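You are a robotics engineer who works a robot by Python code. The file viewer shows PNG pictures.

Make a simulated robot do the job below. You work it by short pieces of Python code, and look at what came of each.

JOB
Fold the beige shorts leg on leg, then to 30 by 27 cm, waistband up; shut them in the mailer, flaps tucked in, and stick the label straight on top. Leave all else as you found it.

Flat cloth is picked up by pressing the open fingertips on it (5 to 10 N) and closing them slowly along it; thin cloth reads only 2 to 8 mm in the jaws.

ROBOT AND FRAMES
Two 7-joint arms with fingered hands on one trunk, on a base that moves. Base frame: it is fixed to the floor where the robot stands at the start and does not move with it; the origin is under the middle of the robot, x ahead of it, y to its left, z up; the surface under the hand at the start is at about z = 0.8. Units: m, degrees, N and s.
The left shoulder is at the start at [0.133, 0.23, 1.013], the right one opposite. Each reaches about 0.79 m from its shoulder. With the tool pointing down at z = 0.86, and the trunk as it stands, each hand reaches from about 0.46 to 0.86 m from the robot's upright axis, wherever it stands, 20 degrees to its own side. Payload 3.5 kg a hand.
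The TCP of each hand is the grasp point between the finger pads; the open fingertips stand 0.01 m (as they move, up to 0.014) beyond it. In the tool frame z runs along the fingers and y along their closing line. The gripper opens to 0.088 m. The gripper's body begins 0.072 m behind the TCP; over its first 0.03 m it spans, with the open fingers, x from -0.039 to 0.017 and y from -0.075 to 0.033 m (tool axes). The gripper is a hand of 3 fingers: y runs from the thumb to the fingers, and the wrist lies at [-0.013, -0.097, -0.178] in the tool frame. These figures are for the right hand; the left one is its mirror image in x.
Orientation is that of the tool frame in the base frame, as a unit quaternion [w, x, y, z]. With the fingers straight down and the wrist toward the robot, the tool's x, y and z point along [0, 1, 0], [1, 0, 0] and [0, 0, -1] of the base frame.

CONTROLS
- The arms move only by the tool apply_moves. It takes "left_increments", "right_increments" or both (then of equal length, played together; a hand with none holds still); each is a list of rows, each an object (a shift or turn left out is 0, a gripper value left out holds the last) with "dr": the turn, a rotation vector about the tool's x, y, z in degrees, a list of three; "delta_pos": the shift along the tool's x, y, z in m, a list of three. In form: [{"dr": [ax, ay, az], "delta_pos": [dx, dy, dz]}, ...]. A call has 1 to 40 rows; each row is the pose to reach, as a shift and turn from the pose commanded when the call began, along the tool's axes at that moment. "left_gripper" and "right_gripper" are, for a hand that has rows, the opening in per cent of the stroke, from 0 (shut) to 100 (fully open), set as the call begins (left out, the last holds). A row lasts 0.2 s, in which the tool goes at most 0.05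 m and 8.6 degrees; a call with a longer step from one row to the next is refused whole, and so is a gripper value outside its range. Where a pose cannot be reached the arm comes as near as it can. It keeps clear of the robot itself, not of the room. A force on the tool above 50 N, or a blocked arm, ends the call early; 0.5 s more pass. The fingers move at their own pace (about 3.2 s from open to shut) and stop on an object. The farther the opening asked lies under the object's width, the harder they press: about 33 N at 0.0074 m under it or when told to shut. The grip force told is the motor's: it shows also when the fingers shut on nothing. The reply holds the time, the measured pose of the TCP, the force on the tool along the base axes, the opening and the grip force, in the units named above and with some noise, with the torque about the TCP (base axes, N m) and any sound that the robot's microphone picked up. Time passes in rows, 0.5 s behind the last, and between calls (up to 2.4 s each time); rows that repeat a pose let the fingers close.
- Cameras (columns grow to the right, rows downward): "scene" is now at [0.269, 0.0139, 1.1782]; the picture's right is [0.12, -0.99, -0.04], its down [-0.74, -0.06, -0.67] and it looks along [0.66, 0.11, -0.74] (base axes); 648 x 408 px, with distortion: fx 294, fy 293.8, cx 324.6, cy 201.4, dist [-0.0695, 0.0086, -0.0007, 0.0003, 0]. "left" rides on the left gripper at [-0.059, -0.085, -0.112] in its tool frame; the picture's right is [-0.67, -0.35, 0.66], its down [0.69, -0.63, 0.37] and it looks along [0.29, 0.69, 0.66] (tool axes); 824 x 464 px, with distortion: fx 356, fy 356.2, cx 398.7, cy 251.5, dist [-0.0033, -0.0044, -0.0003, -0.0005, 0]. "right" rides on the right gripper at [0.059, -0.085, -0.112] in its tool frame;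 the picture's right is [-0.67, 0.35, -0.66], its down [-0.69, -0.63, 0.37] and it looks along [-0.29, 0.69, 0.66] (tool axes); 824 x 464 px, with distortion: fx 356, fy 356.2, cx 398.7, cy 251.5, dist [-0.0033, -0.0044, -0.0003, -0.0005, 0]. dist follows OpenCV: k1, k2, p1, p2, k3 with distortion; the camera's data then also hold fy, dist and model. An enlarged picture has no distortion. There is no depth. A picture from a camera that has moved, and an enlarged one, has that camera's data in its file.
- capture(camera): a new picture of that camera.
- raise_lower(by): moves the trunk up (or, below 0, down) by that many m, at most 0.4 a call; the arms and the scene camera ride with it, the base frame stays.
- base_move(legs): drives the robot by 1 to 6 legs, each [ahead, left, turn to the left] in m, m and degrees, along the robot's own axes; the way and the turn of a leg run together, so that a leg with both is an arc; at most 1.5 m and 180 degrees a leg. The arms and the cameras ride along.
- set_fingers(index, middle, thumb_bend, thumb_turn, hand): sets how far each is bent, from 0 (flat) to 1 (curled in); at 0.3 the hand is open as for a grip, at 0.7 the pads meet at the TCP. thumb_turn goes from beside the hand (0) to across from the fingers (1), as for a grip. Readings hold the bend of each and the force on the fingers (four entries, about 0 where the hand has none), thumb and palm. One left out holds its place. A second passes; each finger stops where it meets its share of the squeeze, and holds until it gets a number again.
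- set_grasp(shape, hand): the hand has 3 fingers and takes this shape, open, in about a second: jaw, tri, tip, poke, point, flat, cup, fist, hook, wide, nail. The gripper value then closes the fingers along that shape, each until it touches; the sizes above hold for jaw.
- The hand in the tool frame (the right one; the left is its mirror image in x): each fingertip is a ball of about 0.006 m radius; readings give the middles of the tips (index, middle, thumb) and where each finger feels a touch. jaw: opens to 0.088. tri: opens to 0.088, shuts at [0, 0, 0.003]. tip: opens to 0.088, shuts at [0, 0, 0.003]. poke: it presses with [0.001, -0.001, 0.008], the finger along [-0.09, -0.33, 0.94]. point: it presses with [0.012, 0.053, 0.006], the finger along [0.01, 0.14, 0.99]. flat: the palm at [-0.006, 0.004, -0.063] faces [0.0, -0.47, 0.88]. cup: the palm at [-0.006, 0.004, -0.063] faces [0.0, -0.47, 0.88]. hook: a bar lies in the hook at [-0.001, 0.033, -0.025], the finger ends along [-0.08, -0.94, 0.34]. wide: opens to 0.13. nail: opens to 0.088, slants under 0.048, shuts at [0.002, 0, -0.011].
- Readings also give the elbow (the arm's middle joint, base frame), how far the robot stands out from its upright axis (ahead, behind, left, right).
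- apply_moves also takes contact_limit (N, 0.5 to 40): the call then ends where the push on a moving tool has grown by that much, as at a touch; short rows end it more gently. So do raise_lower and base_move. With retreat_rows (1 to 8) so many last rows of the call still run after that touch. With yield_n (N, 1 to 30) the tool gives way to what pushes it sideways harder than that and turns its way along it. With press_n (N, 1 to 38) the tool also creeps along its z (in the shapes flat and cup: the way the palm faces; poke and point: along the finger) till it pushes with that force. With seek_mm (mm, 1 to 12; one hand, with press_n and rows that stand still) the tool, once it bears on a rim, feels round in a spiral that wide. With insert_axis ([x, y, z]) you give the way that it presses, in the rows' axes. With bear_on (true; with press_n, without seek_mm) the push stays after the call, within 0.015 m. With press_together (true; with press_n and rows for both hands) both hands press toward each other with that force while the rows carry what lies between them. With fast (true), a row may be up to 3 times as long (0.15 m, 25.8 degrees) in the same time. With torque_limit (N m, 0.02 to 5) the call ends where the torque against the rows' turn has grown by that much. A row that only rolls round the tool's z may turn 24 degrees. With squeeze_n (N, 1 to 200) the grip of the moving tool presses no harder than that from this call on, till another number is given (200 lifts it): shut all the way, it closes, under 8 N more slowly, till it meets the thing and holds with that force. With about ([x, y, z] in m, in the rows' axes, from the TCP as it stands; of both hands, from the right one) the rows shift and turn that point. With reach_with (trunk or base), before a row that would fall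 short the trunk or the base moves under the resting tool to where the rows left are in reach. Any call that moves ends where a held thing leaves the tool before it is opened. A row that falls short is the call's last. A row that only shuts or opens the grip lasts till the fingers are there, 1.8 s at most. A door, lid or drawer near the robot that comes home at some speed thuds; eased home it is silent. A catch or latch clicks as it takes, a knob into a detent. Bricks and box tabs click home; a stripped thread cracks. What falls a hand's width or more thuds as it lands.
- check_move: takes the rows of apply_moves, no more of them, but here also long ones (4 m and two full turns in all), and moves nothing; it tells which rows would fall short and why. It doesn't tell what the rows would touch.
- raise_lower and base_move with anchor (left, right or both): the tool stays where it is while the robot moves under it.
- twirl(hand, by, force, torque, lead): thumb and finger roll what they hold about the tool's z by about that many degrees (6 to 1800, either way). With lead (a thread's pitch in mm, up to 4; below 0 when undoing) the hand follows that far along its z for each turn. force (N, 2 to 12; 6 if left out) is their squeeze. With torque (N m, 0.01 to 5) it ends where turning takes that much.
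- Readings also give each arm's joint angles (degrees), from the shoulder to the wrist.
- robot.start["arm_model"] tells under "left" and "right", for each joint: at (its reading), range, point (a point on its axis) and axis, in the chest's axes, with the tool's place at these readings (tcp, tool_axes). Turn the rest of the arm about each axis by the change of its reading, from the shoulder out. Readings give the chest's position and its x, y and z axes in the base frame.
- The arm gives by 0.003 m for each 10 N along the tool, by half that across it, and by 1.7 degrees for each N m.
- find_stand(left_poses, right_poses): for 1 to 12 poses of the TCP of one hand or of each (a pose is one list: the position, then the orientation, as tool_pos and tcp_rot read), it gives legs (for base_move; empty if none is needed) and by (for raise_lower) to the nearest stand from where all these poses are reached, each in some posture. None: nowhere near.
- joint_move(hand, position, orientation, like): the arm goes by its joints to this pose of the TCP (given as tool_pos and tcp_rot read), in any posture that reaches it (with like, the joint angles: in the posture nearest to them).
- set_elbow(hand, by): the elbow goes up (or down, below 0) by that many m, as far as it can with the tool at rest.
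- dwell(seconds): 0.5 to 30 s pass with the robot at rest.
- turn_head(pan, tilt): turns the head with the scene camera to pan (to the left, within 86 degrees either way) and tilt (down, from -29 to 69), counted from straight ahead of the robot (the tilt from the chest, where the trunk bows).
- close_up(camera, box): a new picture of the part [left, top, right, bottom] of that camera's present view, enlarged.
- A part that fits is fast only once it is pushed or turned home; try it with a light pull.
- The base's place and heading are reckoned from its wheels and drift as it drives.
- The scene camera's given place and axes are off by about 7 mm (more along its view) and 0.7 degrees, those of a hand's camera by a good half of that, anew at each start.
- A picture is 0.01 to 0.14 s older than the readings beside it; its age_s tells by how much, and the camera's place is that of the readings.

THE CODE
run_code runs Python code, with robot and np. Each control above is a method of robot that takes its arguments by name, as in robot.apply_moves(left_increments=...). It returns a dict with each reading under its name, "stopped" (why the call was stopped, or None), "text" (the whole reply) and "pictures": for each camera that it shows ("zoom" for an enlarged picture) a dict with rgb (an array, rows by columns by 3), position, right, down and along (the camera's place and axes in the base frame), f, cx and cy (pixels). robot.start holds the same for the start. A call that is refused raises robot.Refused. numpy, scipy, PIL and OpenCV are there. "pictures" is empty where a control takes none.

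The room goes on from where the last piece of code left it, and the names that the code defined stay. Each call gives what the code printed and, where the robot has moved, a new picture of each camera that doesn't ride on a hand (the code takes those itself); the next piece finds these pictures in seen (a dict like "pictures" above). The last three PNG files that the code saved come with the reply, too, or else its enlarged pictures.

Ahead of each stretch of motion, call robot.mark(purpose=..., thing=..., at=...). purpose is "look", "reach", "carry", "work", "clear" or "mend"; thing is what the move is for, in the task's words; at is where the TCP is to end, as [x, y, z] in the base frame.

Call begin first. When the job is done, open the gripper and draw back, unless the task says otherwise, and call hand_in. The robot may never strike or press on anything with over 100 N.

Request:
begin()

```text
The code runs in /workdir/runs/start0.
t: 0.0
left_tool_pos: [0.4376, 0.3517, 1.0932]
left_tcp_rot: [0.0, 0.706, 0.708, -0.001]
left_ft_force: [0.0, 0.0, 0.0]
left_moment: [0.0, 0.0, 0.0]
left_opening: 0.0876
left_grasp_force: 0.2
left_shape: jaw
left_bend: [0.3, 0.3, 0.3, 0.97]
left_finger forces: [0.0, 0.1, 0.0, 0.0, 0.1, 0.0]
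left_fingertips: [[-0.0049, 0.0486, 0.0027], [0.0089, 0.0496, 0.0034], [0.0001, -0.0491, 0.0013]]
left_joint angles: [145.3, 111.9, -77.4, 117.1, 142.1, -116.6, 77.4]
left_elbow: [0.162, 0.517, 1.104]
right_tool_pos: [0.5572, -0.0513, 1.0814]
right_tcp_rot: [-0.001, 0.707, 0.707, -0.001]
right_ft_force: [0.0, 0.0, 0.0]
right_moment: [0.0, 0.0, 0.0]
right_opening: 0.0876
right_grasp_force: 0.0
right_shape: jaw
right_bend: [0.3, 0.3, 0.3, 0.97]
right_finger forces: [0.0, 0.1, 0.1, 0.0, 0.1, 0.0]
right_fingertips: [[0.0052, 0.0492, 0.0026], [-0.0086, 0.05, 0.0028], [0.0003, -0.0501, 0.0012]]
right_joint angles: [145.2, 55.8, -83.4, 95.0, -120.2, 105.5, -142.4]
right_elbow: [0.352, -0.326, 1.199]
trunk travel left (down, up): [-0.09, 0.364]
robot x, y, heading: [0.0028, 0.0019, 0.2]
stands out: [0.62, 0.24, 0.59, 0.39]
chest position: [0.0771, 0.0011, 0.9969]
chest axes: [[0.9387, -0.0004, -0.3448], [0.0, 1.0, -0.0011], [0.3448, 0.001, 0.9387]]
head pan, tilt: [7.4, 27.9]
at 0 s; pictures: scene
```

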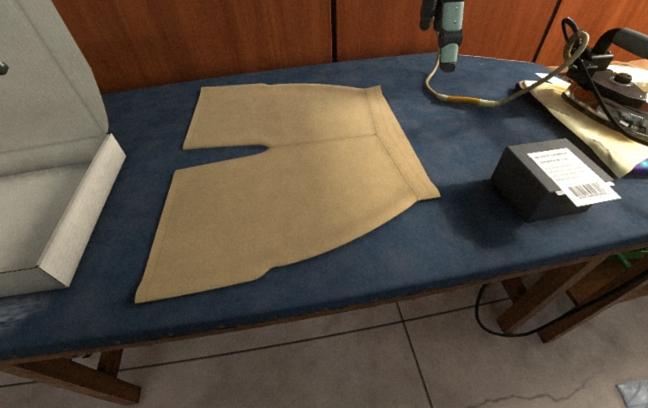

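```python
import json, cv2
from PIL import Image
print({k:(v if k not in ('pictures','text') else '...') for k,v in robot.start.items()})
p=robot.start['pictures']['scene']
print({k:v for k,v in p.items() if k!='rgb'})
print([m for m in dir(robot) if not m.startswith('_')])
def sv(p,name,s=1):
    im=Image.fromarray(p['rgb'])
    if s!=1: im=im.resize((int(im.width*s),int(im.height*s)),Image.LANCZOS)
    im.save(name)
sv(p,'s0.png',2)
for c in ('left','right'):
    r=robot.capture(camera=c); sv(r['pictures'][c],c+'0.png')
```

```text
{'stopped': None, 'text': '...', 't': 0.0, 'left_tool_pos': [0.4376, 0.3517, 1.0932], 'left_tcp_rot': [0.0, 0.706, 0.708, -0.001], 'left_ft_force': [0.0, 0.0, 0.0], 'left_moment': [0.0, 0.0, 0.0], 'left_opening': 0.0876, 'left_grasp_force': 0.2, 'left_shape': 'jaw', 'left_bend': [0.3, 0.3, 0.3, 0.97], 'left_finger forces': [0.0, 0.1, 0.0, 0.0, 0.1, 0.0], 'left_fingertips': [[-0.0049, 0.0486, 0.0027], [0.0089, 0.0496, 0.0034], [0.0001, -0.0491, 0.0013]], 'left_joint angles': [145.3, 111.9, -77.4, 117.1, 142.1, -116.6, 77.4], 'left_elbow': [0.162, 0.517, 1.104], 'right_tool_pos': [0.5572, -0.0513, 1.0814], 'right_tcp_rot': [-0.001, 0.707, 0.707, -0.001], 'right_ft_force': [0.0, 0.0, 0.0], 'right_moment': [0.0, 0.0, 0.0], 'right_opening': 0.0876, 'right_grasp_force': 0.0, 'right_shape': 'jaw', 'right_bend': [0.3, 0.3, 0.3, 0.97], 'right_finger forces': [0.0, 0.1, 0.1, 0.0, 0.1, 0.0], 'right_fingertips': [[0.0052, 0.0492, 0.0026], [-0.0086, 0.05, 0.0028], [0.0003, -0.0501, 0.0012]], 'right_joint angles': [145.2, 55.8, -83.4, 95.0, -120.2, 105.5, -142.4], 'right_elbow': [0.352, -0.326, 1.199], 'trunk travel left (down, up)': [-0.09, 0.364], 'robot x, y, heading': [0.0028, 0.0019, 0.2], 'stands out': [0.62, 0.24, 0.59, 0.39], 'chest position': [0.0771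, 0.0011, 0.9969], 'chest axes': [[0.9387, -0.0004, -0.3448], [0.0, 1.0, -0.0011], [0.3448, 0.001, 0.9387]], 'head pan, tilt': [7.4, 27.9], 'pictures': '...', 'arm_model': {'left': {'at': [145.29, 111.95, -77.36, 117.06, 142.11, -116.56, 77.39], 'range': [[-66.0, 170.0], [-23.0, 147.0], [-147.0, 147.0], [2.0, 144.0], [-164.0, 164.0], [-164.0, 164.0], [-172.0, 172.0]], 'point': [[0.0355, 0.1719, 0.0003], [0.0467, 0.2286, 0.0351], [0.0423, 0.3164, 0.0559], [0.0428, 0.5156, 0.1306], [0.0786, 0.4815, 0.2129], [0.1469, 0.3615, 0.3497], [0.1932, 0.3617, 0.32]], 'axis': [[0.0016, -0.955, -0.2965], [-0.8242, -0.1692, 0.5404], [0.0485, -0.972, -0.2302], [0.9277, 0.1293, -0.3502], [-0.3517, 0.6172, -0.7038], [-0.8765, -0.1924, -0.4414], [-0.8419, -0.0024, 0.5396]], 'slides': [False, False, False, False, False, False, False], 'tcp': [0.2996, 0.3493, 0.2166], 'tool_axes': [[-0.0033, 1.0, -0.0008], [0.9376, 0.0034, 0.3476], [0.3476, 0.0004, -0.9376]]}, 'right': {'at': [145.15, 55.78, -83.38, 95.05, -120.23, 105.49, -142.42], 'range': [[-66.0, 170.0], [-23.0, 147.0], [-147.0, 147.0], [2.0, 144.0], [-164.0, 164.0], [-164.0, 164.0], [-172.0, 172.0]], 'point': [[0.0357, -0.1741, 0.0], [0.0469, -0.2308, 0.0346], [0.087, -0.2676, 0.1067], [0.1879, -0.327, 0.2843], [0.2212, -0.2501, 0.331], [0.2636, -0.0667, 0.3795], [0.3099, -0.0666, 0.3498]], 'axis': [[-0.0009, -0.9556, 0.2945], [0.823, -0.168, -0.5427], [0.4435, -0.407, 0.7986], [-0.8584, 0.0633, 0.509], [0.2177, 0.9435, 0.2497], [0.1356, 0.6876, -0.7133], [0.8418, 0.0015, -0.5398]], 'slides': [False, False, False, False, False, False, False], 'tcp': [0.4162, -0.0537, 0.2465], 'tool_axes': [[-0.0007, 1.0, 0.0017], [0.9377, 0.0, 0.3475], [0.3475, 0.0019, -0.9377]]}}}
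{'position': array([0.269 , 0.0139, 1.1782]), 'right': array([ 0.1202, -0.9918, -0.0431]), 'down': array([-0.7403, -0.0606, -0.6695]), 'along': array([ 0.6614,  0.1123, -0.7416]), 'f': 294.0, 'cx': 324.6, 'cy': 201.4, 'fy': 293.8, 'dist': array([-0.0695,  0.0086, -0.0007,  0.0003,  0.    ]), 'model': 'radial', 'age_s': 0.096}
['Refused', 'start']
at 0 s; pictures: s0.png, left0.png, right0.png
```

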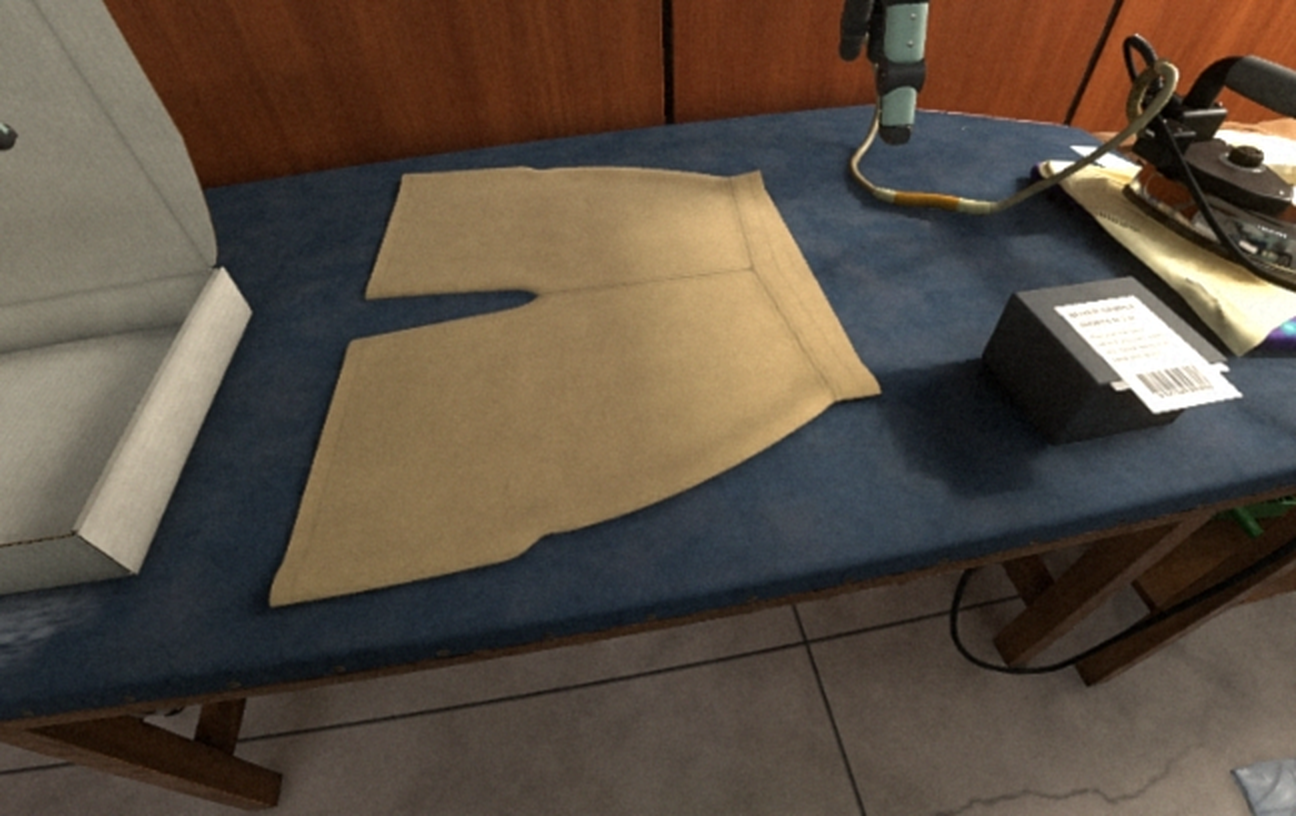

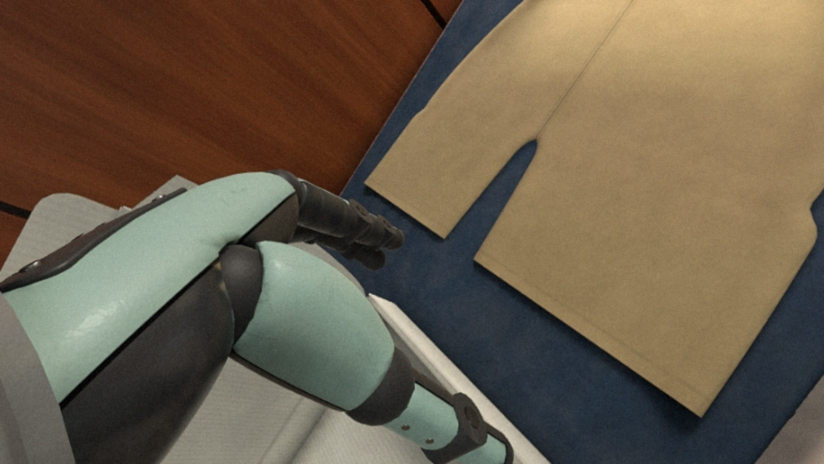

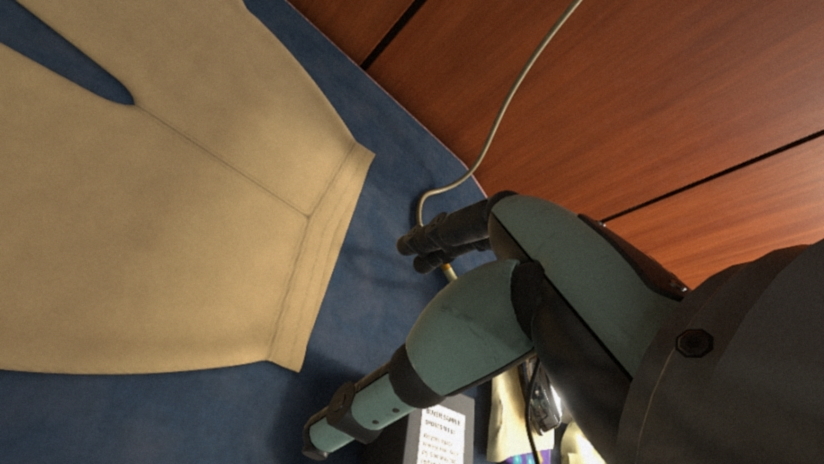

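```python
from scipy.spatial.transform import Rotation as Rot, Slerp
np.set_printoptions(precision=4,suppress=True)
def ray(p,u,v):
    K=np.array([[p['f'],0,p['cx']],[0,p.get('fy',p['f']),p['cy']],[0,0,1.]])
    d=p.get('dist',None)
    if d is None: d=np.zeros(5)
    x=cv2.undistortPointsIter(np.array([[[u,v]]],float),K,np.array(d,float),None,None,(3,100,1e-9))[0,0]
    r=x[0]*np.array(p['right'])+x[1]*np.array(p['down'])+np.array(p['along'])
    return np.array(p['position']),r/np.linalg.norm(r)
def onz(p,u,v,z):
    o,r=ray(p,u,v); return o+r*(z-o[2])/r[2]
def proj(p,P):
    P=np.atleast_2d(np.array(P,float))-np.array(p['position'])
    c=np.stack([P@p['right'],P@p['down'],P@p['along']],1)
    x=c[:,0]/c[:,2];y=c[:,1]/c[:,2]
    d=p.get('dist',None)
    if d is None: d=np.zeros(5)
    r2=x*x+y*y; k=1+d[0]*r2+d[1]*r2*r2+d[4]*r2**3
    xd=x*k+2*d[2]*x*y+d[3]*(r2+2*x*x); yd=y*k+d[2]*(r2+2*y*y)+2*d[3]*x*y
    return np.stack([p['f']*xd+p['cx'],p.get('fy',p['f'])*yd+p['cy']],1)
def tri(*obs):
    A=np.zeros((3,3));b=np.zeros(3);L=[]
    for p,u,v in obs:
        o,r=ray(p,u,v);M=np.eye(3)-np.outer(r,r);A+=M;b+=M@o;L.append((o,M))
    X=np.linalg.solve(A,b)
    return X,[round(float(np.linalg.norm(M@(X-o))),4) for o,M in L]
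def ortho(p,x0,x1,y0,y1,z,res=0.001,grid=0.05,name=None):
    # top-down picture: up = +x, left = +y
    xs=np.arange(x1,x0,-res);ys=np.arange(y1,y0,-res)
    X,Y=np.meshgrid(xs,ys,indexing='ij')
    P=np.stack([X.ravel(),Y.ravel(),np.full(X.size,z)],1)
    uv=proj(p,P).astype(np.float32)
    Q=P-p['position']; dd=Q@p['along']; 
    bad=(dd<0.01)|(np.linalg.norm(Q,axis=1)>dd*2.2); uv[bad]=-10
    im=cv2.remap(p['rgb'],uv[:,0].reshape(X.shape),uv[:,1].reshape(X.shape),cv2.INTER_CUBIC)
    im=np.ascontiguousarray(im)
    if grid:
        ov=im.copy()
        for x in np.arange(np.ceil(x0/grid)*grid,x1,grid):
            r=int(round((x1-x)/res));cv2.line(ov,(0,r),(im.shape[1],r),(255,255,0),1)
        for y in np.arange(np.ceil(y0/grid)*grid,y1,grid):
            c=int(round((y1-y)/res));cv2.line(ov,(c,0),(c,im.shape[0]),(255,255,0),1)
        im=cv2.addWeighted(ov,0.3,im,0.7,0)
        for x in np.arange(np.ceil(x0/grid)*grid,x1,grid):
            r=int(round((x1-x)/res));cv2.putText(im,'%.2f'%x,(2,r-2),0,0.4,(255,255,0),1)
        for y in np.arange(np.ceil(y0/grid)*grid,y1,grid):
            c=int(round((y1-y)/res));cv2.putText(im,'%.2f'%y,(c+2,12),0,0.4,(255,255,0),1)
    if name: Image.fromarray(im).save(name)
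    return im
S0=robot.start['pictures']['scene']
L0=robot.capture(camera='left')['pictures']['left'];R0=robot.capture(camera='right')['pictures']['right']
print('crotch',tri((S0,269,148),(L0,535,138),(R0,134,105)))
print('near hem outer',tri((S0,135.5,303),(L0,702,417)))
print('near hem inner',tri((S0,175,171),(L0,474,259)))
print('far hem inner',tri((S0,183,149.5),(L0,444,239)))
print('far hem outer',tri((S0,201,87),(L0,365,183)))
print('waist far',tri((S0,380.5,85.5),(R0,375,154)))
print('waist near',tri((S0,440,196.5),(R0,300,372)))
Z0=robot.close_up(camera='scene',box=[470,110,648,240])['pictures']['zoom']; sv(Z0,'z0.png')
robot.mark(purpose='look',thing='mailer',at=[0.4376,0.3517,1.0932])
r=robot.turn_head(pan=50,tilt=25)
print(r['text'])
S1=robot.capture(camera='scene')['pictures']['scene'];sv(S1,'s1.png',2)
```

```text
crotch (array([0.7345, 0.1982, 0.81  ]), [0.0032, 0.0034, 0.0037])
near hem outer (array([0.3832, 0.2983, 0.8198]), [0.0042, 0.0042])
near hem inner (array([0.6459, 0.3677, 0.8154]), [0.0013, 0.0013])
far hem inner (array([0.7156, 0.3862, 0.8112]), [0.0022, 0.0022])
far hem outer (array([0.9643, 0.4483, 0.8246]), [0.0025, 0.0025])
waist far (array([ 0.9839, -0.026 ,  0.8263]), [0.0002, 0.0002])
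waist near (array([ 0.6245, -0.1248,  0.8101]), [0.0007, 0.0007])
t: 1.5
left_tool_pos: [0.4375, 0.3517, 1.0933]
left_tcp_rot: [0.001, 0.706, 0.708, -0.002]
left_ft_force: [-0.5, 0.3, -0.2]
left_moment: [0.0, 0.0, -0.04]
left_opening: 0.0876
left_grasp_force: 0.0
left_shape: jaw
left_bend: [0.3, 0.3, 0.3, 0.97]
left_finger forces: [0.1, 0.1, 0.1, 0.0, 0.0, 0.1]
left_fingertips: [[-0.0049, 0.0486, 0.0027], [0.0089, 0.0496, 0.0034], [0.0001, -0.0491, 0.0013]]
left_joint angles: [145.3, 111.9, -77.3, 117.0, 142.2, -116.6, 77.4]
left_elbow: [0.162, 0.517, 1.104]
right_tool_pos: [0.557, -0.0516, 1.0814]
right_tcp_rot: [0.0, 0.707, 0.707, -0.001]
right_ft_force: [-0.4, -0.4, 0.4]
right_moment: [0.14, -0.01, 0.02]
right_opening: 0.0876
right_grasp_force: 0.1
right_shape: jaw
right_bend: [0.3, 0.3, 0.3, 0.97]
right_finger forces: [0.1, 0.1, 0.1, 0.0, 0.0, 0.1]
right_fingertips: [[0.0052, 0.0492, 0.0026], [-0.0086, 0.05, 0.0028], [0.0003, -0.0501, 0.0012]]
right_joint angles: [145.2, 55.8, -83.4, 95.1, -120.2, 105.6, -142.5]
right_elbow: [0.351, -0.326, 1.2]
trunk travel left (down, up): [-0.09, 0.364]
robot x, y, heading: [0.0028, 0.0019, 0.2]
stands out: [0.62, 0.24, 0.59, 0.39]
chest position: [0.0771, 0.0011, 0.9969]
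chest axes: [[0.9387, -0.0004, -0.3448], [0.0, 1.0, -0.0011], [0.3448, 0.001, 0.9387]]
head pan, tilt: [50.0, 24.9]
at 2 s; pictures: scene, z0.png, s1.png
```

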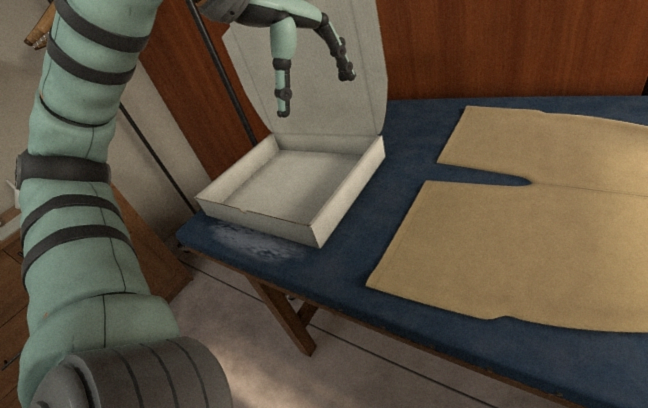

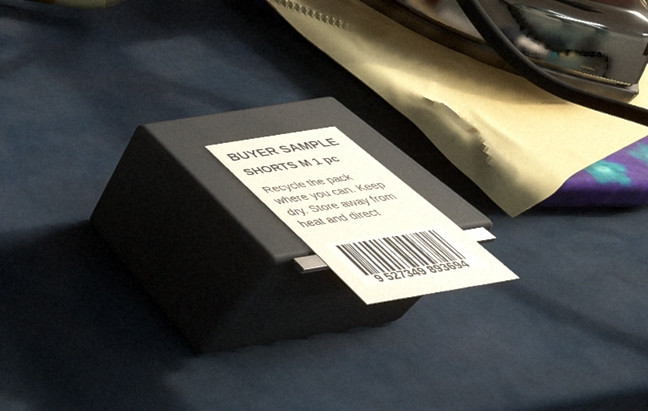

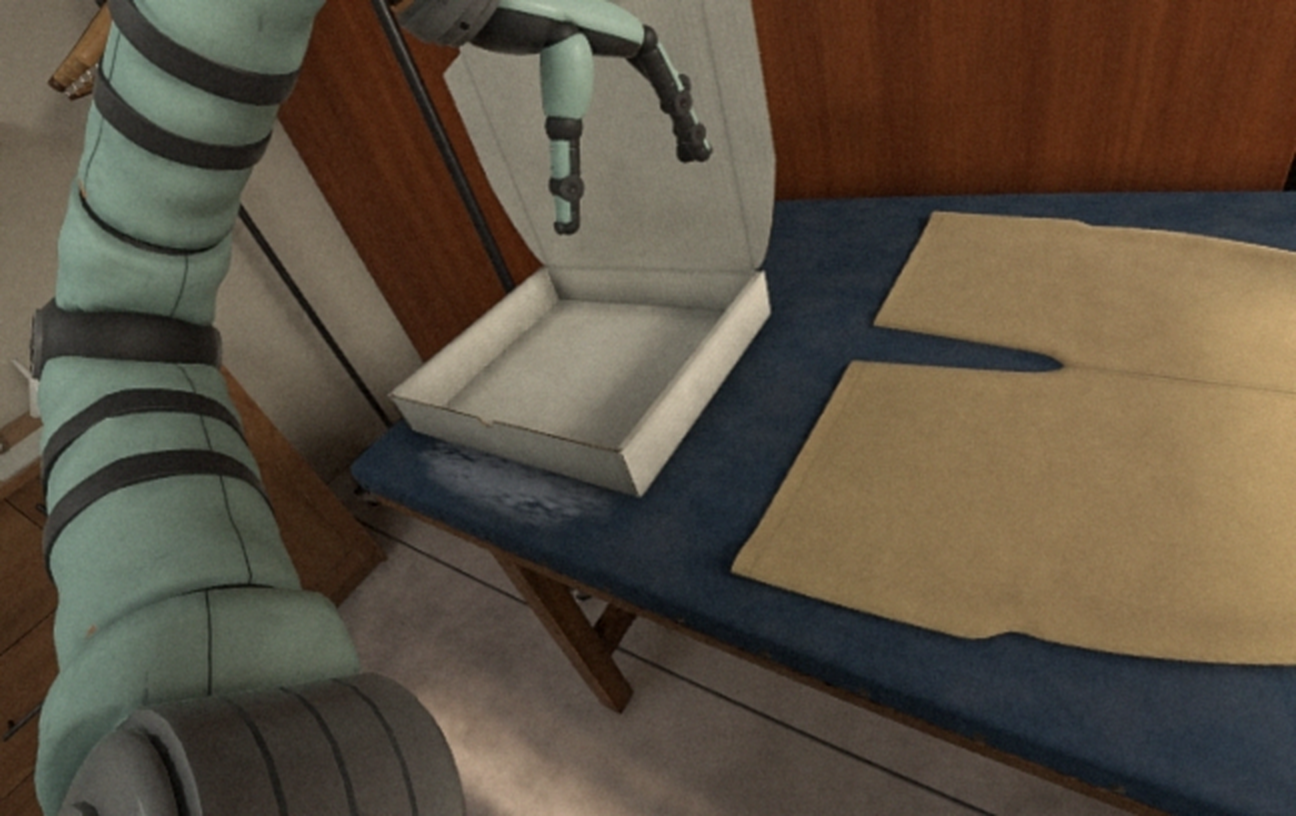

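```python
Z1=robot.close_up(camera='scene',box=[180,110,400,260])['pictures']['zoom']; sv(Z1,'z1.png',2)
Z2=robot.close_up(camera='scene',box=[180,0,420,150])['pictures']['zoom']; sv(Z2,'z2.png',2)
a=ortho(S0,0.25,1.15,-0.65,0.9,0.805,res=0.0012)
b=ortho(S1,0.25,1.15,-0.65,0.9,0.805,res=0.0012)
Image.fromarray(np.vstack([a,b])).save('o.png')
print({k:v for k,v in S1.items() if k!='rgb'})
```

```text
{'position': array([0.2391, 0.0776, 1.1946]), 'right': array([ 0.7194, -0.6426, -0.2635]), 'down': array([-0.5668, -0.3239, -0.7575]), 'along': array([ 0.4014,  0.6943, -0.5973]), 'f': 294.0, 'cx': 324.6, 'cy': 201.4, 'fy': 293.8, 'dist': array([-0.0695,  0.0086, -0.0007,  0.0003,  0.    ]), 'model': 'radial', 'age_s': 0.098}
at 2 s; pictures: z1.png, z2.png, o.png
```

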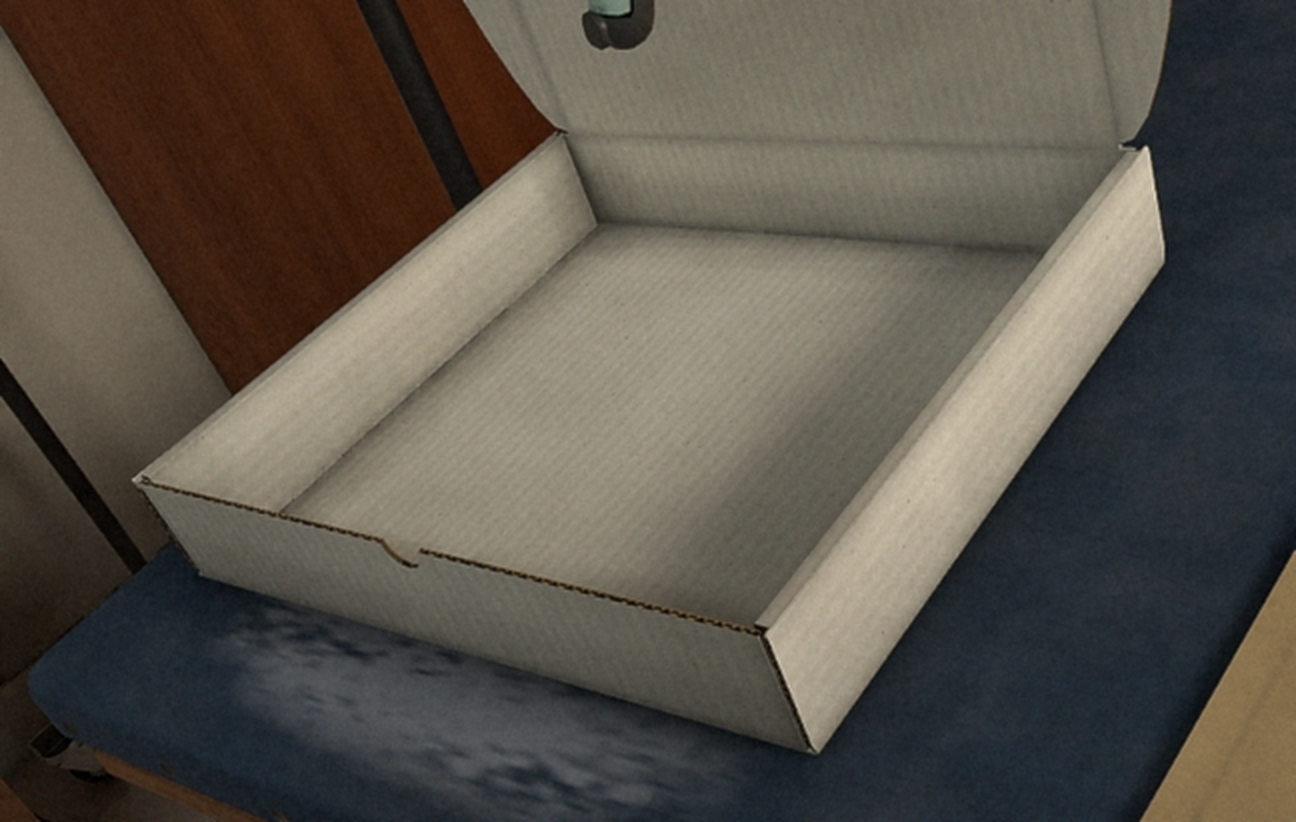

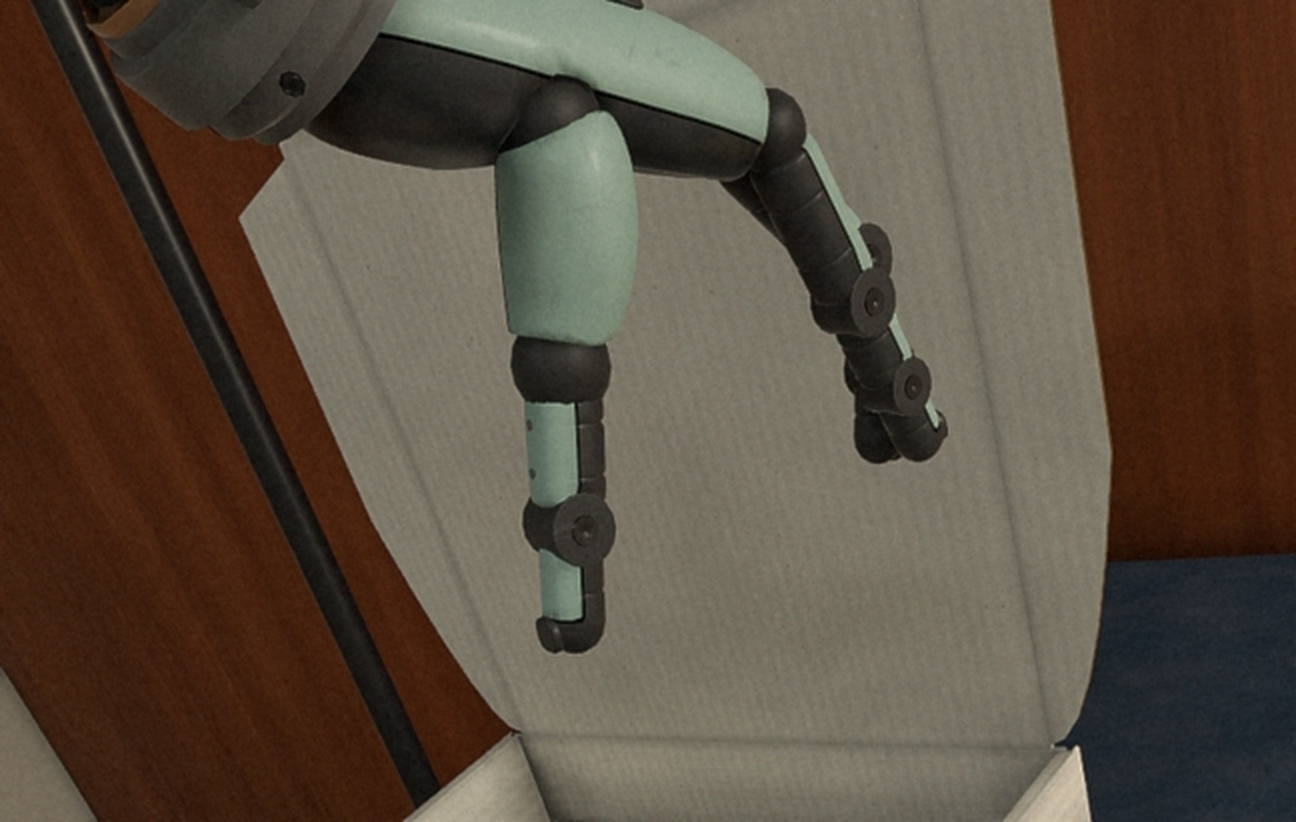

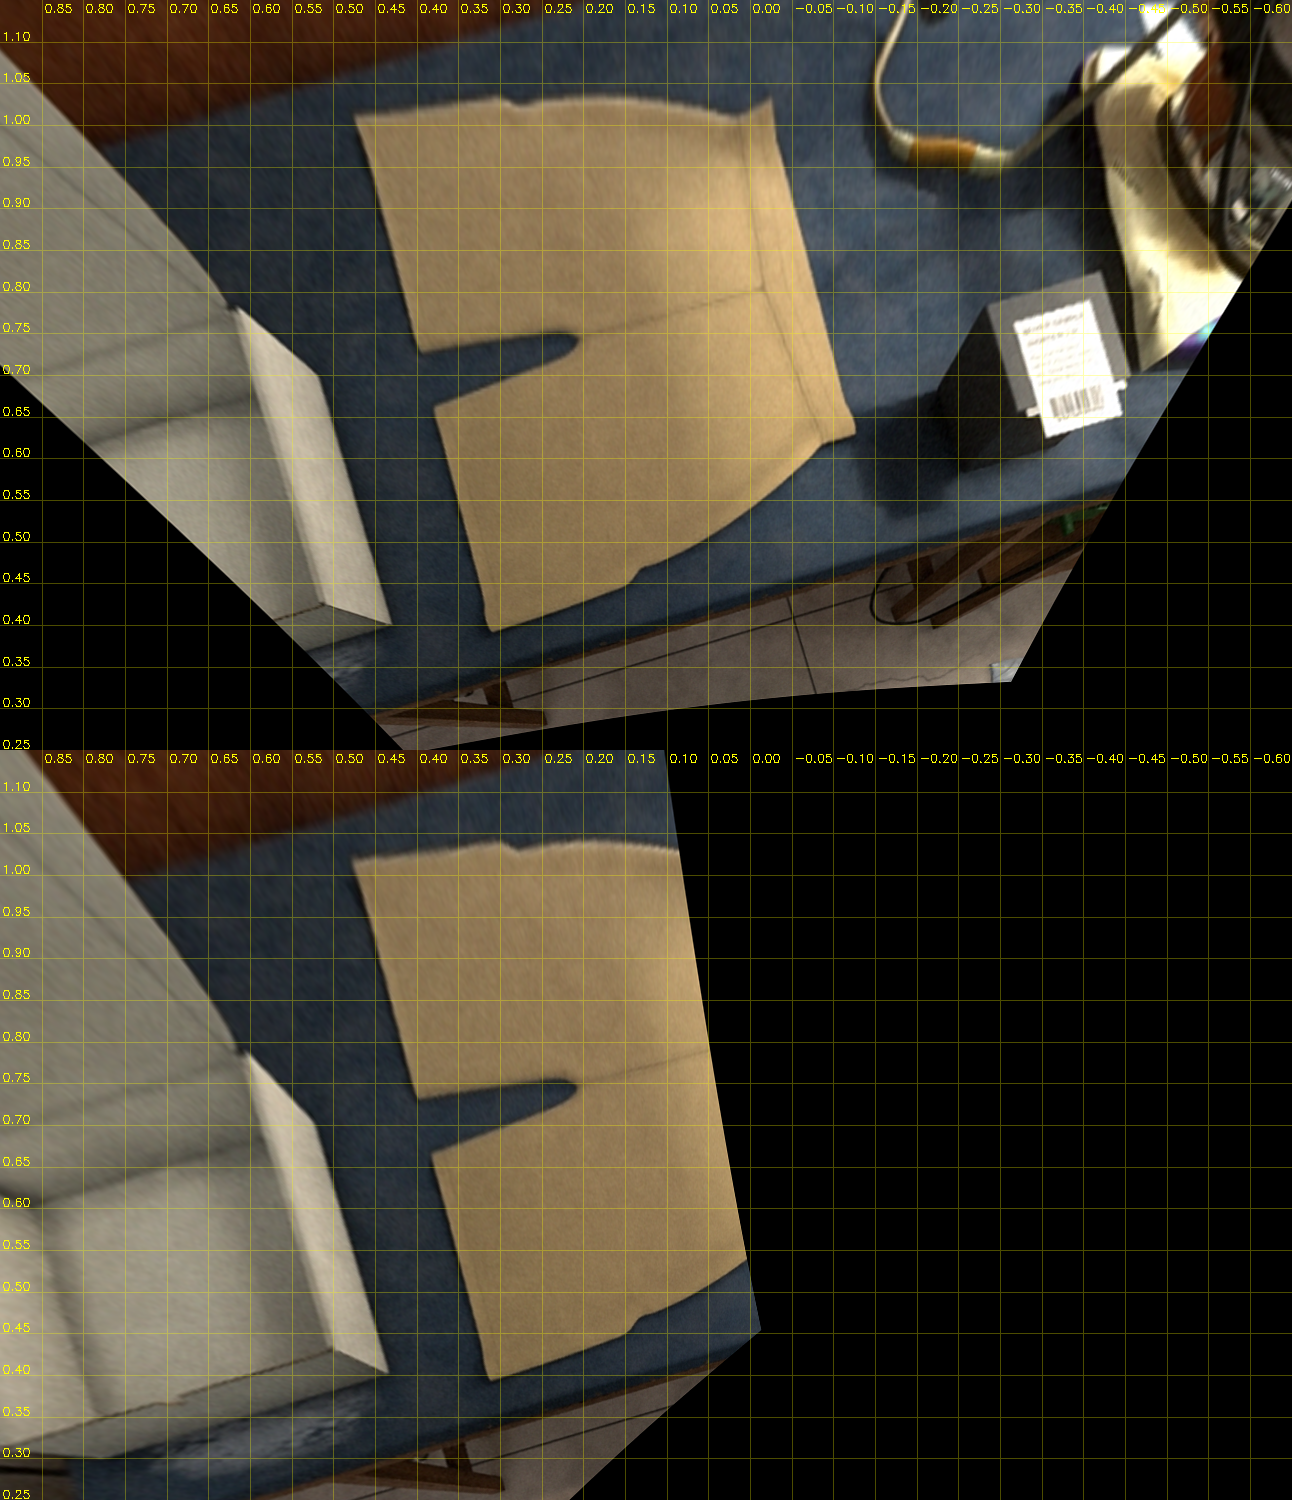

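```python
for z in (0.80,0.81):
    print('z',z)
    for n,(u,v) in dict(crotch=(269,148),nho=(135.5,303),nhi=(175,171),fhi=(183,149.5),fho=(201,87),wf=(380.5,85.5),wn=(440,196.5),wseam=(376,134)).items():
        print(n,onz(S0,u,v,z))
    for n,(u,v) in dict(crotch=(535,138),nho=(702,417),nhi=(474,259),fhi=(444,239),fho=(365,183)).items(): print(' L',n,onz(L0,u,v,z))
    for n,(u,v) in dict(crotch=(134,105),wf=(375,154),wn=(300,372),wseam=(309,217)).items(): print(' R',n,onz(R0,u,v,z))
print('box')
for n,(u,v) in dict(nr=(818,753),nl=(200,576),fr=(1165,259),fl_in=(597,222)).items(): print(n,onz(Z1,u/2,v/2,0.80))
for z in (0.86,0.865,0.87):
  print(z,[onz(Z1,u/2,v/2,z) for (u,v) in ((770,630),(135,482),(1146,147),(560,131))])
print('legs',onz(S0,139,402,0),onz(S0,507,333,0),onz(S0,546,341,0),onz(S1,310,356,0))
print('edge',[onz(S0,u,v,0.79) for u,v in ((0,358),(200,337),(400,297),(640,242))])
TH=np.radians(15)
U=np.array([np.cos(TH),np.sin(TH),0]);V=np.array([-np.sin(TH),np.cos(TH),0]);Zv=np.array([0,0,1.])
def W(u,v,z): return U*u+V*v+Zv*z
def T(P): P=np.array(P); return np.array([P@U,P@V,P[2]])
R_down=np.array([[0,1,0],[1,0,0],[0,0,-1.]]).T
def ori(yaw=0,pitch=0,roll=0):
    # yaw from table's u axis (to the left +), pitch: fingers tilt toward tool +y (ahead), roll about the heading
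    return (Rot.from_euler('z',TH+np.radians(yaw))*Rot.from_euler('x',np.radians(roll))*Rot.from_euler('y',-np.radians(pitch))).as_matrix()@R_down
def quat(Rm):
    q=Rot.from_matrix(Rm).as_quat(); return [float(q[3]),float(q[0]),float(q[1]),float(q[2])]
def q2m(q): return Rot.from_quat([q[1],q[2],q[3],q[0]]).as_matrix()
def pose(P,Rm): return [float(x) for x in P]+quat(Rm)
r=robot.find_stand(left_poses=[pose(W(1.02,0.15,0.81),ori())],right_poses=[pose(W(0.92,-0.25,0.81),ori())]);print(r['text'])
r=robot.find_stand(left_poses=[pose(W(1.02,0.15,0.81),ori()),pose(W(0.49,0.15,0.83),ori(0,30))],right_poses=[pose(W(0.92,-0.25,0.81),ori()),pose(W(0.6,-0.25,0.83),ori(0,30))]);print(r['text'])
```

```text
z 0.8
crotch [0.7478 0.2069 0.8   ]
nho [0.3937 0.3128 0.8   ]
nhi [0.6636 0.383  0.8   ]
fhi [0.7325 0.3983 0.8   ]
fho [1.0183 0.4804 0.8   ]
wf [ 1.0373 -0.0288  0.8   ]
wn [ 0.634  -0.1278  0.8   ]
wseam [ 0.8115 -0.0166  0.8   ]
 L crotch [0.7396 0.1951 0.8   ]
 L nho [0.3806 0.3    0.8   ]
 L nhi [0.6559 0.3709 0.8   ]
 L fhi [0.723  0.3892 0.8   ]
 L fho [0.9991 0.4582 0.8   ]
 R crotch [0.7451 0.2019 0.8   ]
 R wf [ 1.0204 -0.0286  0.8   ]
 R wn [ 0.6285 -0.129   0.8   ]
 R wseam [ 0.8041 -0.0189  0.8   ]
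z 0.81
crotch [0.7351 0.2018 0.81  ]
nho [0.3904 0.3049 0.81  ]
nhi [0.6532 0.3733 0.81  ]
fhi [0.7203 0.3881 0.81  ]
fho [0.9985 0.4681 0.81  ]
wf [ 1.017  -0.0276  0.81  ]
wn [ 0.6244 -0.1241  0.81  ]
wseam [ 0.7972 -0.0158  0.81  ]
 L crotch [0.7301 0.1975 0.81  ]
 L nho [0.3799 0.2998 0.81  ]
 L nhi [0.6484 0.369  0.81  ]
 L fhi [0.7139 0.3868 0.81  ]
 L fho [0.9832 0.4542 0.81  ]
 R crotch [0.7382 0.1969 0.81  ]
 R wf [ 1.0066 -0.0277  0.81  ]
 R wn [ 0.6246 -0.1256  0.81  ]
 R wseam [ 0.7957 -0.0182  0.81  ]
box
nr [0.4048 0.437  0.8   ]
nl [0.3    0.7827 0.8   ]
fr [0.7087 0.5282 0.8   ]
fl_in [0.604  0.8729 0.8   ]
0.86 [array([0.4057, 0.4372, 0.86  ]), array([0.2999, 0.7796, 0.86  ]), array([0.7071, 0.5269, 0.86  ]), array([0.6044, 0.873 , 0.86  ])]
0.865 [array([0.4032, 0.4318, 0.865 ]), array([0.299 , 0.7691, 0.865 ]), array([0.7001, 0.5202, 0.865 ]), array([0.599 , 0.8611, 0.865 ])]
0.87 [array([0.4007, 0.4265, 0.87  ]), array([0.2981, 0.7586, 0.87  ]), array([0.6931, 0.5135, 0.87  ]), array([0.5935, 0.8493, 0.87  ])]
legs [0.3097 0.736  0.    ] [ 0.6967 -0.5929  0.    ] [ 0.6759 -0.736   0.    ] [0.3118 0.7441 0.    ]
edge [array([0.2953, 0.4766, 0.79  ]), array([0.3649, 0.2064, 0.79  ]), array([ 0.4479, -0.052 ,  0.79  ]), array([ 0.5688, -0.4433,  0.79  ])]
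legs: [[0.3, 0.0, 0.0], [0.0, 0.0, 15.0]]
by: 0.0
legs: None
by: None
at 2 s; pictures: scene
```

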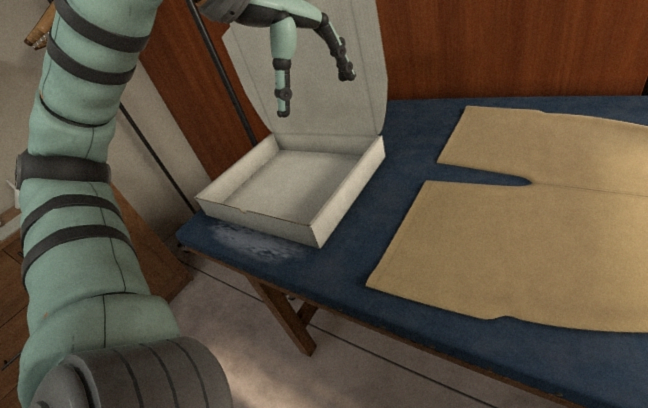

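```python
AM=robot.start['arm_model']
def rotm(a,t):
    a=np.array(a);a=a/np.linalg.norm(a);K=np.array([[0,-a[2],a[1]],[a[2],0,-a[0]],[-a[1],a[0],0]])
    return np.eye(3)+np.sin(t)*K+(1-np.cos(t))*K@K
def fk(h,q):
    m=AM[h];R=np.eye(3);t=np.zeros(3);pts=[];axs=[]
    for i in range(7):
        p=np.array(m['point'][i]);a=np.array(m['axis'][i])
        pts.append(R@p+t);axs.append(R@a)
        Ri=rotm(a,np.radians(q[i]-m['at'][i]));ti=p-Ri@p
        t=R@ti+t;R=R@Ri
    return R@np.array(m['tcp'])+t,R@np.array(m['tool_axes']).T,np.array(pts),np.array(axs)
C0=np.array(robot.start['chest position']);CR0=np.array(robot.start['chest axes']).T
for h in ('left','right'):
    p,R,pts,axs=fk(h,AM[h]['at']);print(h,CR0@p+C0,robot.start[h+'_tool_pos']);print((CR0@pts.T).T+C0)
robot.mark(purpose='look',thing='mailer lid',at=[0.4376,0.3517,1.0932])
r=robot.turn_head(pan=45,tilt=-5)
S2=robot.capture(camera='scene')['pictures']['scene'];sv(S2,'s2.png',2)
Z3=robot.close_up(camera='scene',box=[180,50,450,230])['pictures']['zoom']; sv(Z3,'z3.png',2)
robot.mark(purpose='look',thing='table edge',at=[0.4376,0.3517,1.0932])
r=robot.turn_head(pan=12,tilt=55)
S3=robot.capture(camera='scene')['pictures']['scene'];sv(S3,'s3.png',2)
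print({k:v for k,v in S3.items() if k!='rgb'})
```

```text
left [0.433  0.3505 1.0965] [0.4376, 0.3517, 1.0932]
[[0.1105 0.173  0.9848]
 [0.133  0.2297 1.0135]
 [0.1361 0.3175 1.0344]
 [0.1623 0.5168 1.1042]
 [0.2243 0.4828 1.1691]
 [0.3356 0.3629 1.2741]
 [0.3688 0.363  1.2303]]
right [ 0.5528 -0.0525  1.0848] [0.5572, -0.0513, 1.0814]
[[ 0.1106 -0.173   0.9848]
 [ 0.1331 -0.2297  1.0135]
 [ 0.1956 -0.2664  1.0674]
 [ 0.3515 -0.3257  1.1993]
 [ 0.3989 -0.2488  1.2316]
 [ 0.4554 -0.0653  1.2623]
 [ 0.4886 -0.0653  1.2185]]
{'position': array([0.2333, 0.0172, 1.1464]), 'right': array([ 0.1952, -0.9782, -0.0706]), 'down': array([-0.9499, -0.1706, -0.2617]), 'along': array([ 0.244 ,  0.1182, -0.9625]), 'f': 294.0, 'cx': 324.6, 'cy': 201.4, 'fy': 293.8, 'dist': array([-0.0695,  0.0086, -0.0007,  0.0003,  0.    ]), 'model': 'radial', 'age_s': 0.087}
at 5 s; pictures: scene, s2.png, z3.png, s3.png
```

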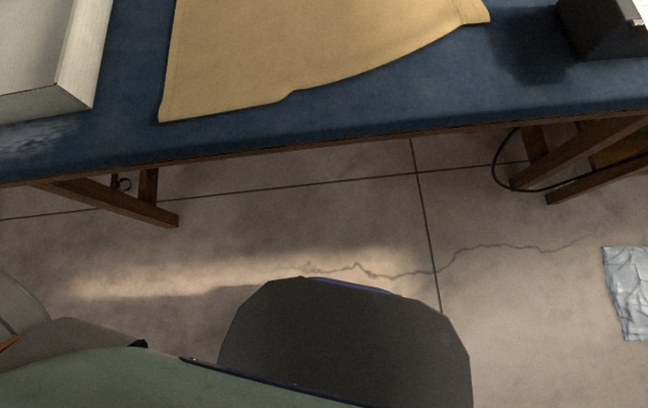

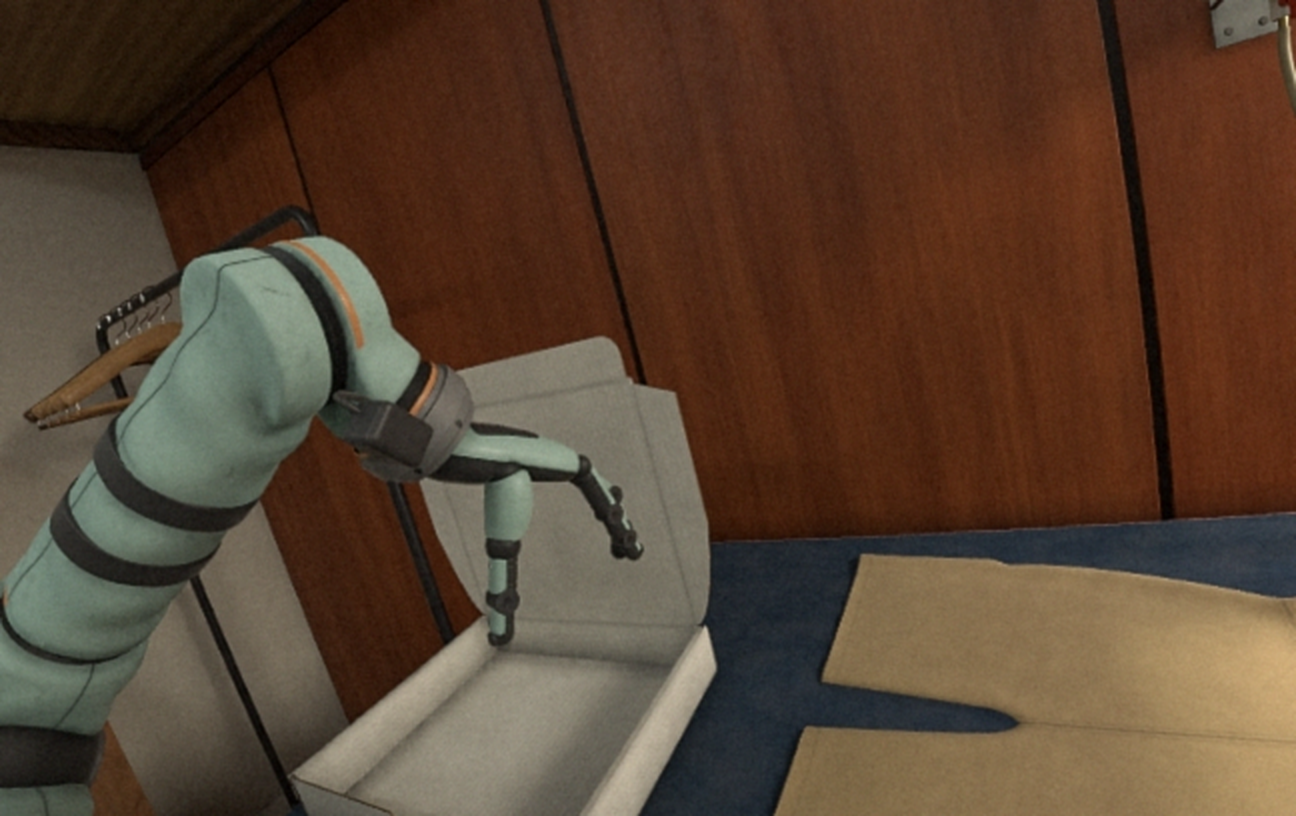

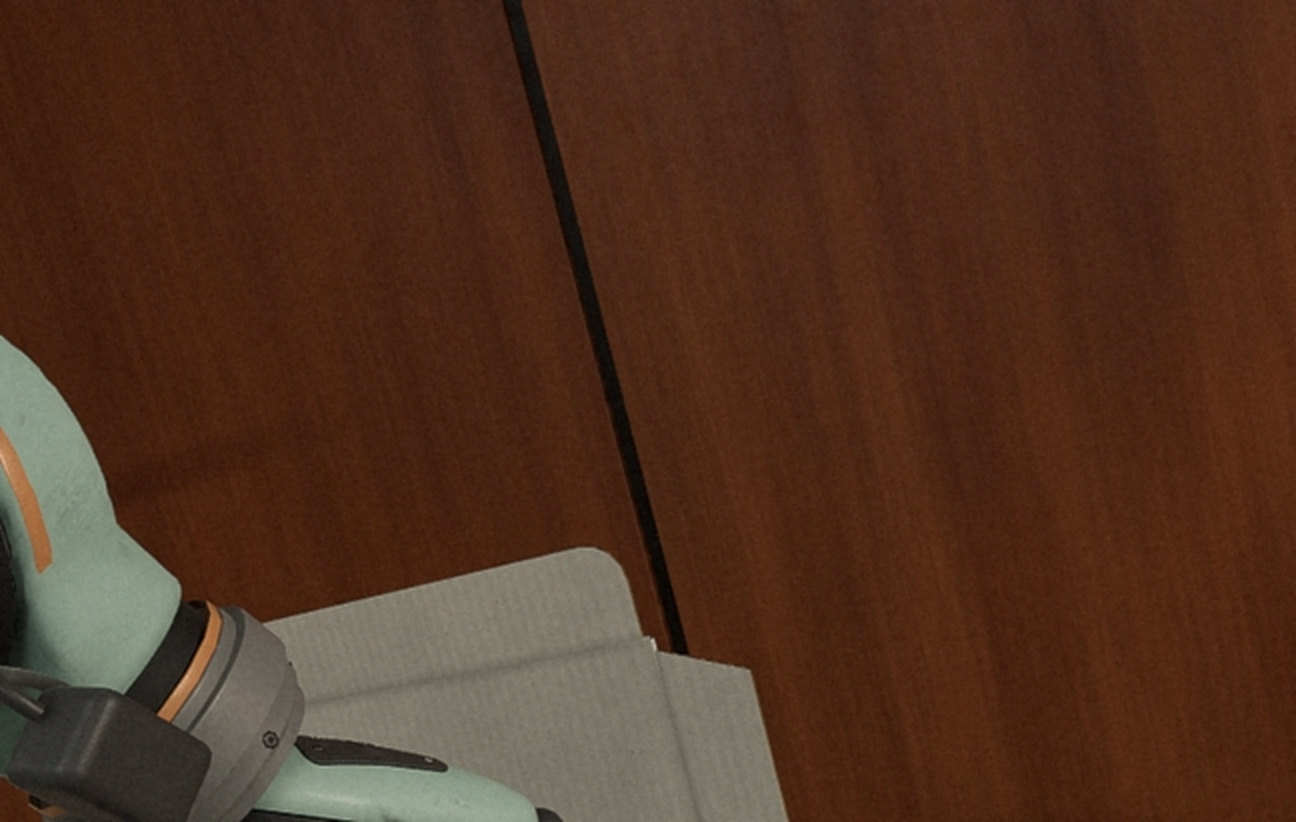

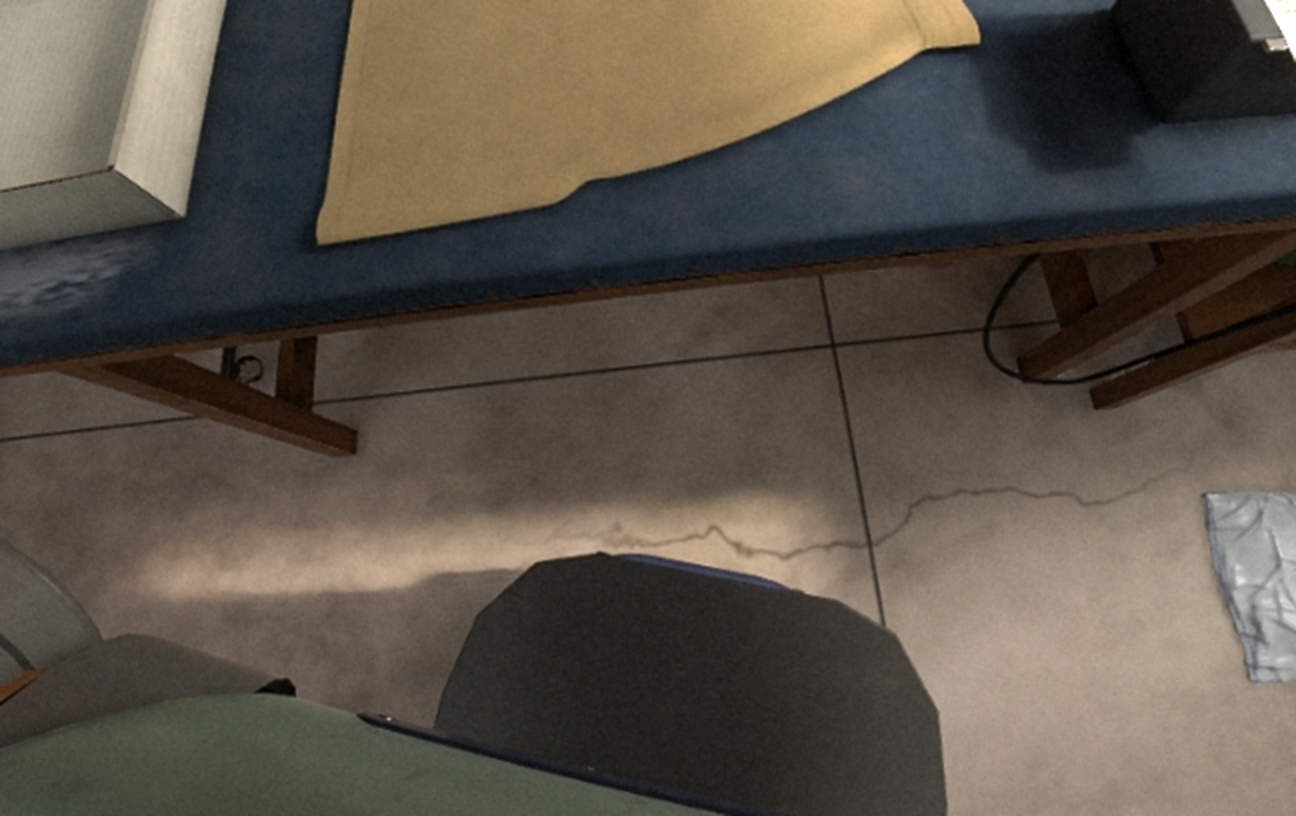

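```python
Za=robot.close_up(camera='scene',box=[150,0,350,130])['pictures']['zoom']; 
Zb=robot.close_up(camera='scene',box=[310,0,510,130])['pictures']['zoom']; 
Image.fromarray(np.vstack([Za['rgb'],Zb['rgb']])).resize((1100,1400),Image.LANCZOS).save('a.png')
Zc=robot.close_up(camera='right',box=[230,120,430,390])['pictures']['zoom']; sv(Zc,'b.png',1.5)
def orthoT(p,u0,u1,v0,v1,z,res=0.001,grid=0.05,name=None,off=(0,0,0)):
    us=np.arange(u1,u0,-res);vs=np.arange(v1,v0,-res)
    A,B=np.meshgrid(us,vs,indexing='ij')
    P=A.reshape(-1,1)*U+B.reshape(-1,1)*V+Zv*z+np.array(off)
    uv=proj(p,P).astype(np.float32)
    Q=P-p['position']; dd=Q@p['along']
    bad=(dd<0.01)|(np.linalg.norm(Q,axis=1)>dd*2.2); uv[bad]=-10
    im=np.ascontiguousarray(cv2.remap(p['rgb'],uv[:,0].reshape(A.shape),uv[:,1].reshape(A.shape),cv2.INTER_CUBIC))
    if grid:
        ov=im.copy()
        for x in np.arange(np.ceil(u0/grid)*grid,u1,grid):
            r=int(round((u1-x)/res));cv2.line(ov,(0,r),(im.shape[1],r),(255,255,0),1)
        for y in np.arange(np.ceil(v0/grid)*grid,v1,grid):
            c=int(round((v1-y)/res));cv2.line(ov,(c,0),(c,im.shape[0]),(255,255,0),1)
        im=cv2.addWeighted(ov,0.3,im,0.7,0)
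        for x in np.arange(np.ceil(u0/grid)*grid,u1,grid):
            r=int(round((u1-x)/res));cv2.putText(im,'%.2f'%x,(2,r-2),0,0.4,(255,255,0),1)
        for y in np.arange(np.ceil(v0/grid)*grid,v1,grid):
            c=int(round((v1-y)/res));cv2.putText(im,'%.2f'%y,(c+2,12),0,0.4,(255,255,0),1)
    if name: Image.fromarray(im).save(name)
    return im
ims=[orthoT(p,0.38,1.16,-0.38,0.3,0.805,res=0.0011) for p in (S0,L0,R0,S3)]
Image.fromarray(np.vstack([np.hstack(ims[:2]),np.hstack(ims[2:])])).save('c.png')
```

```text
at 5 s; pictures: a.png, b.png, c.png
```

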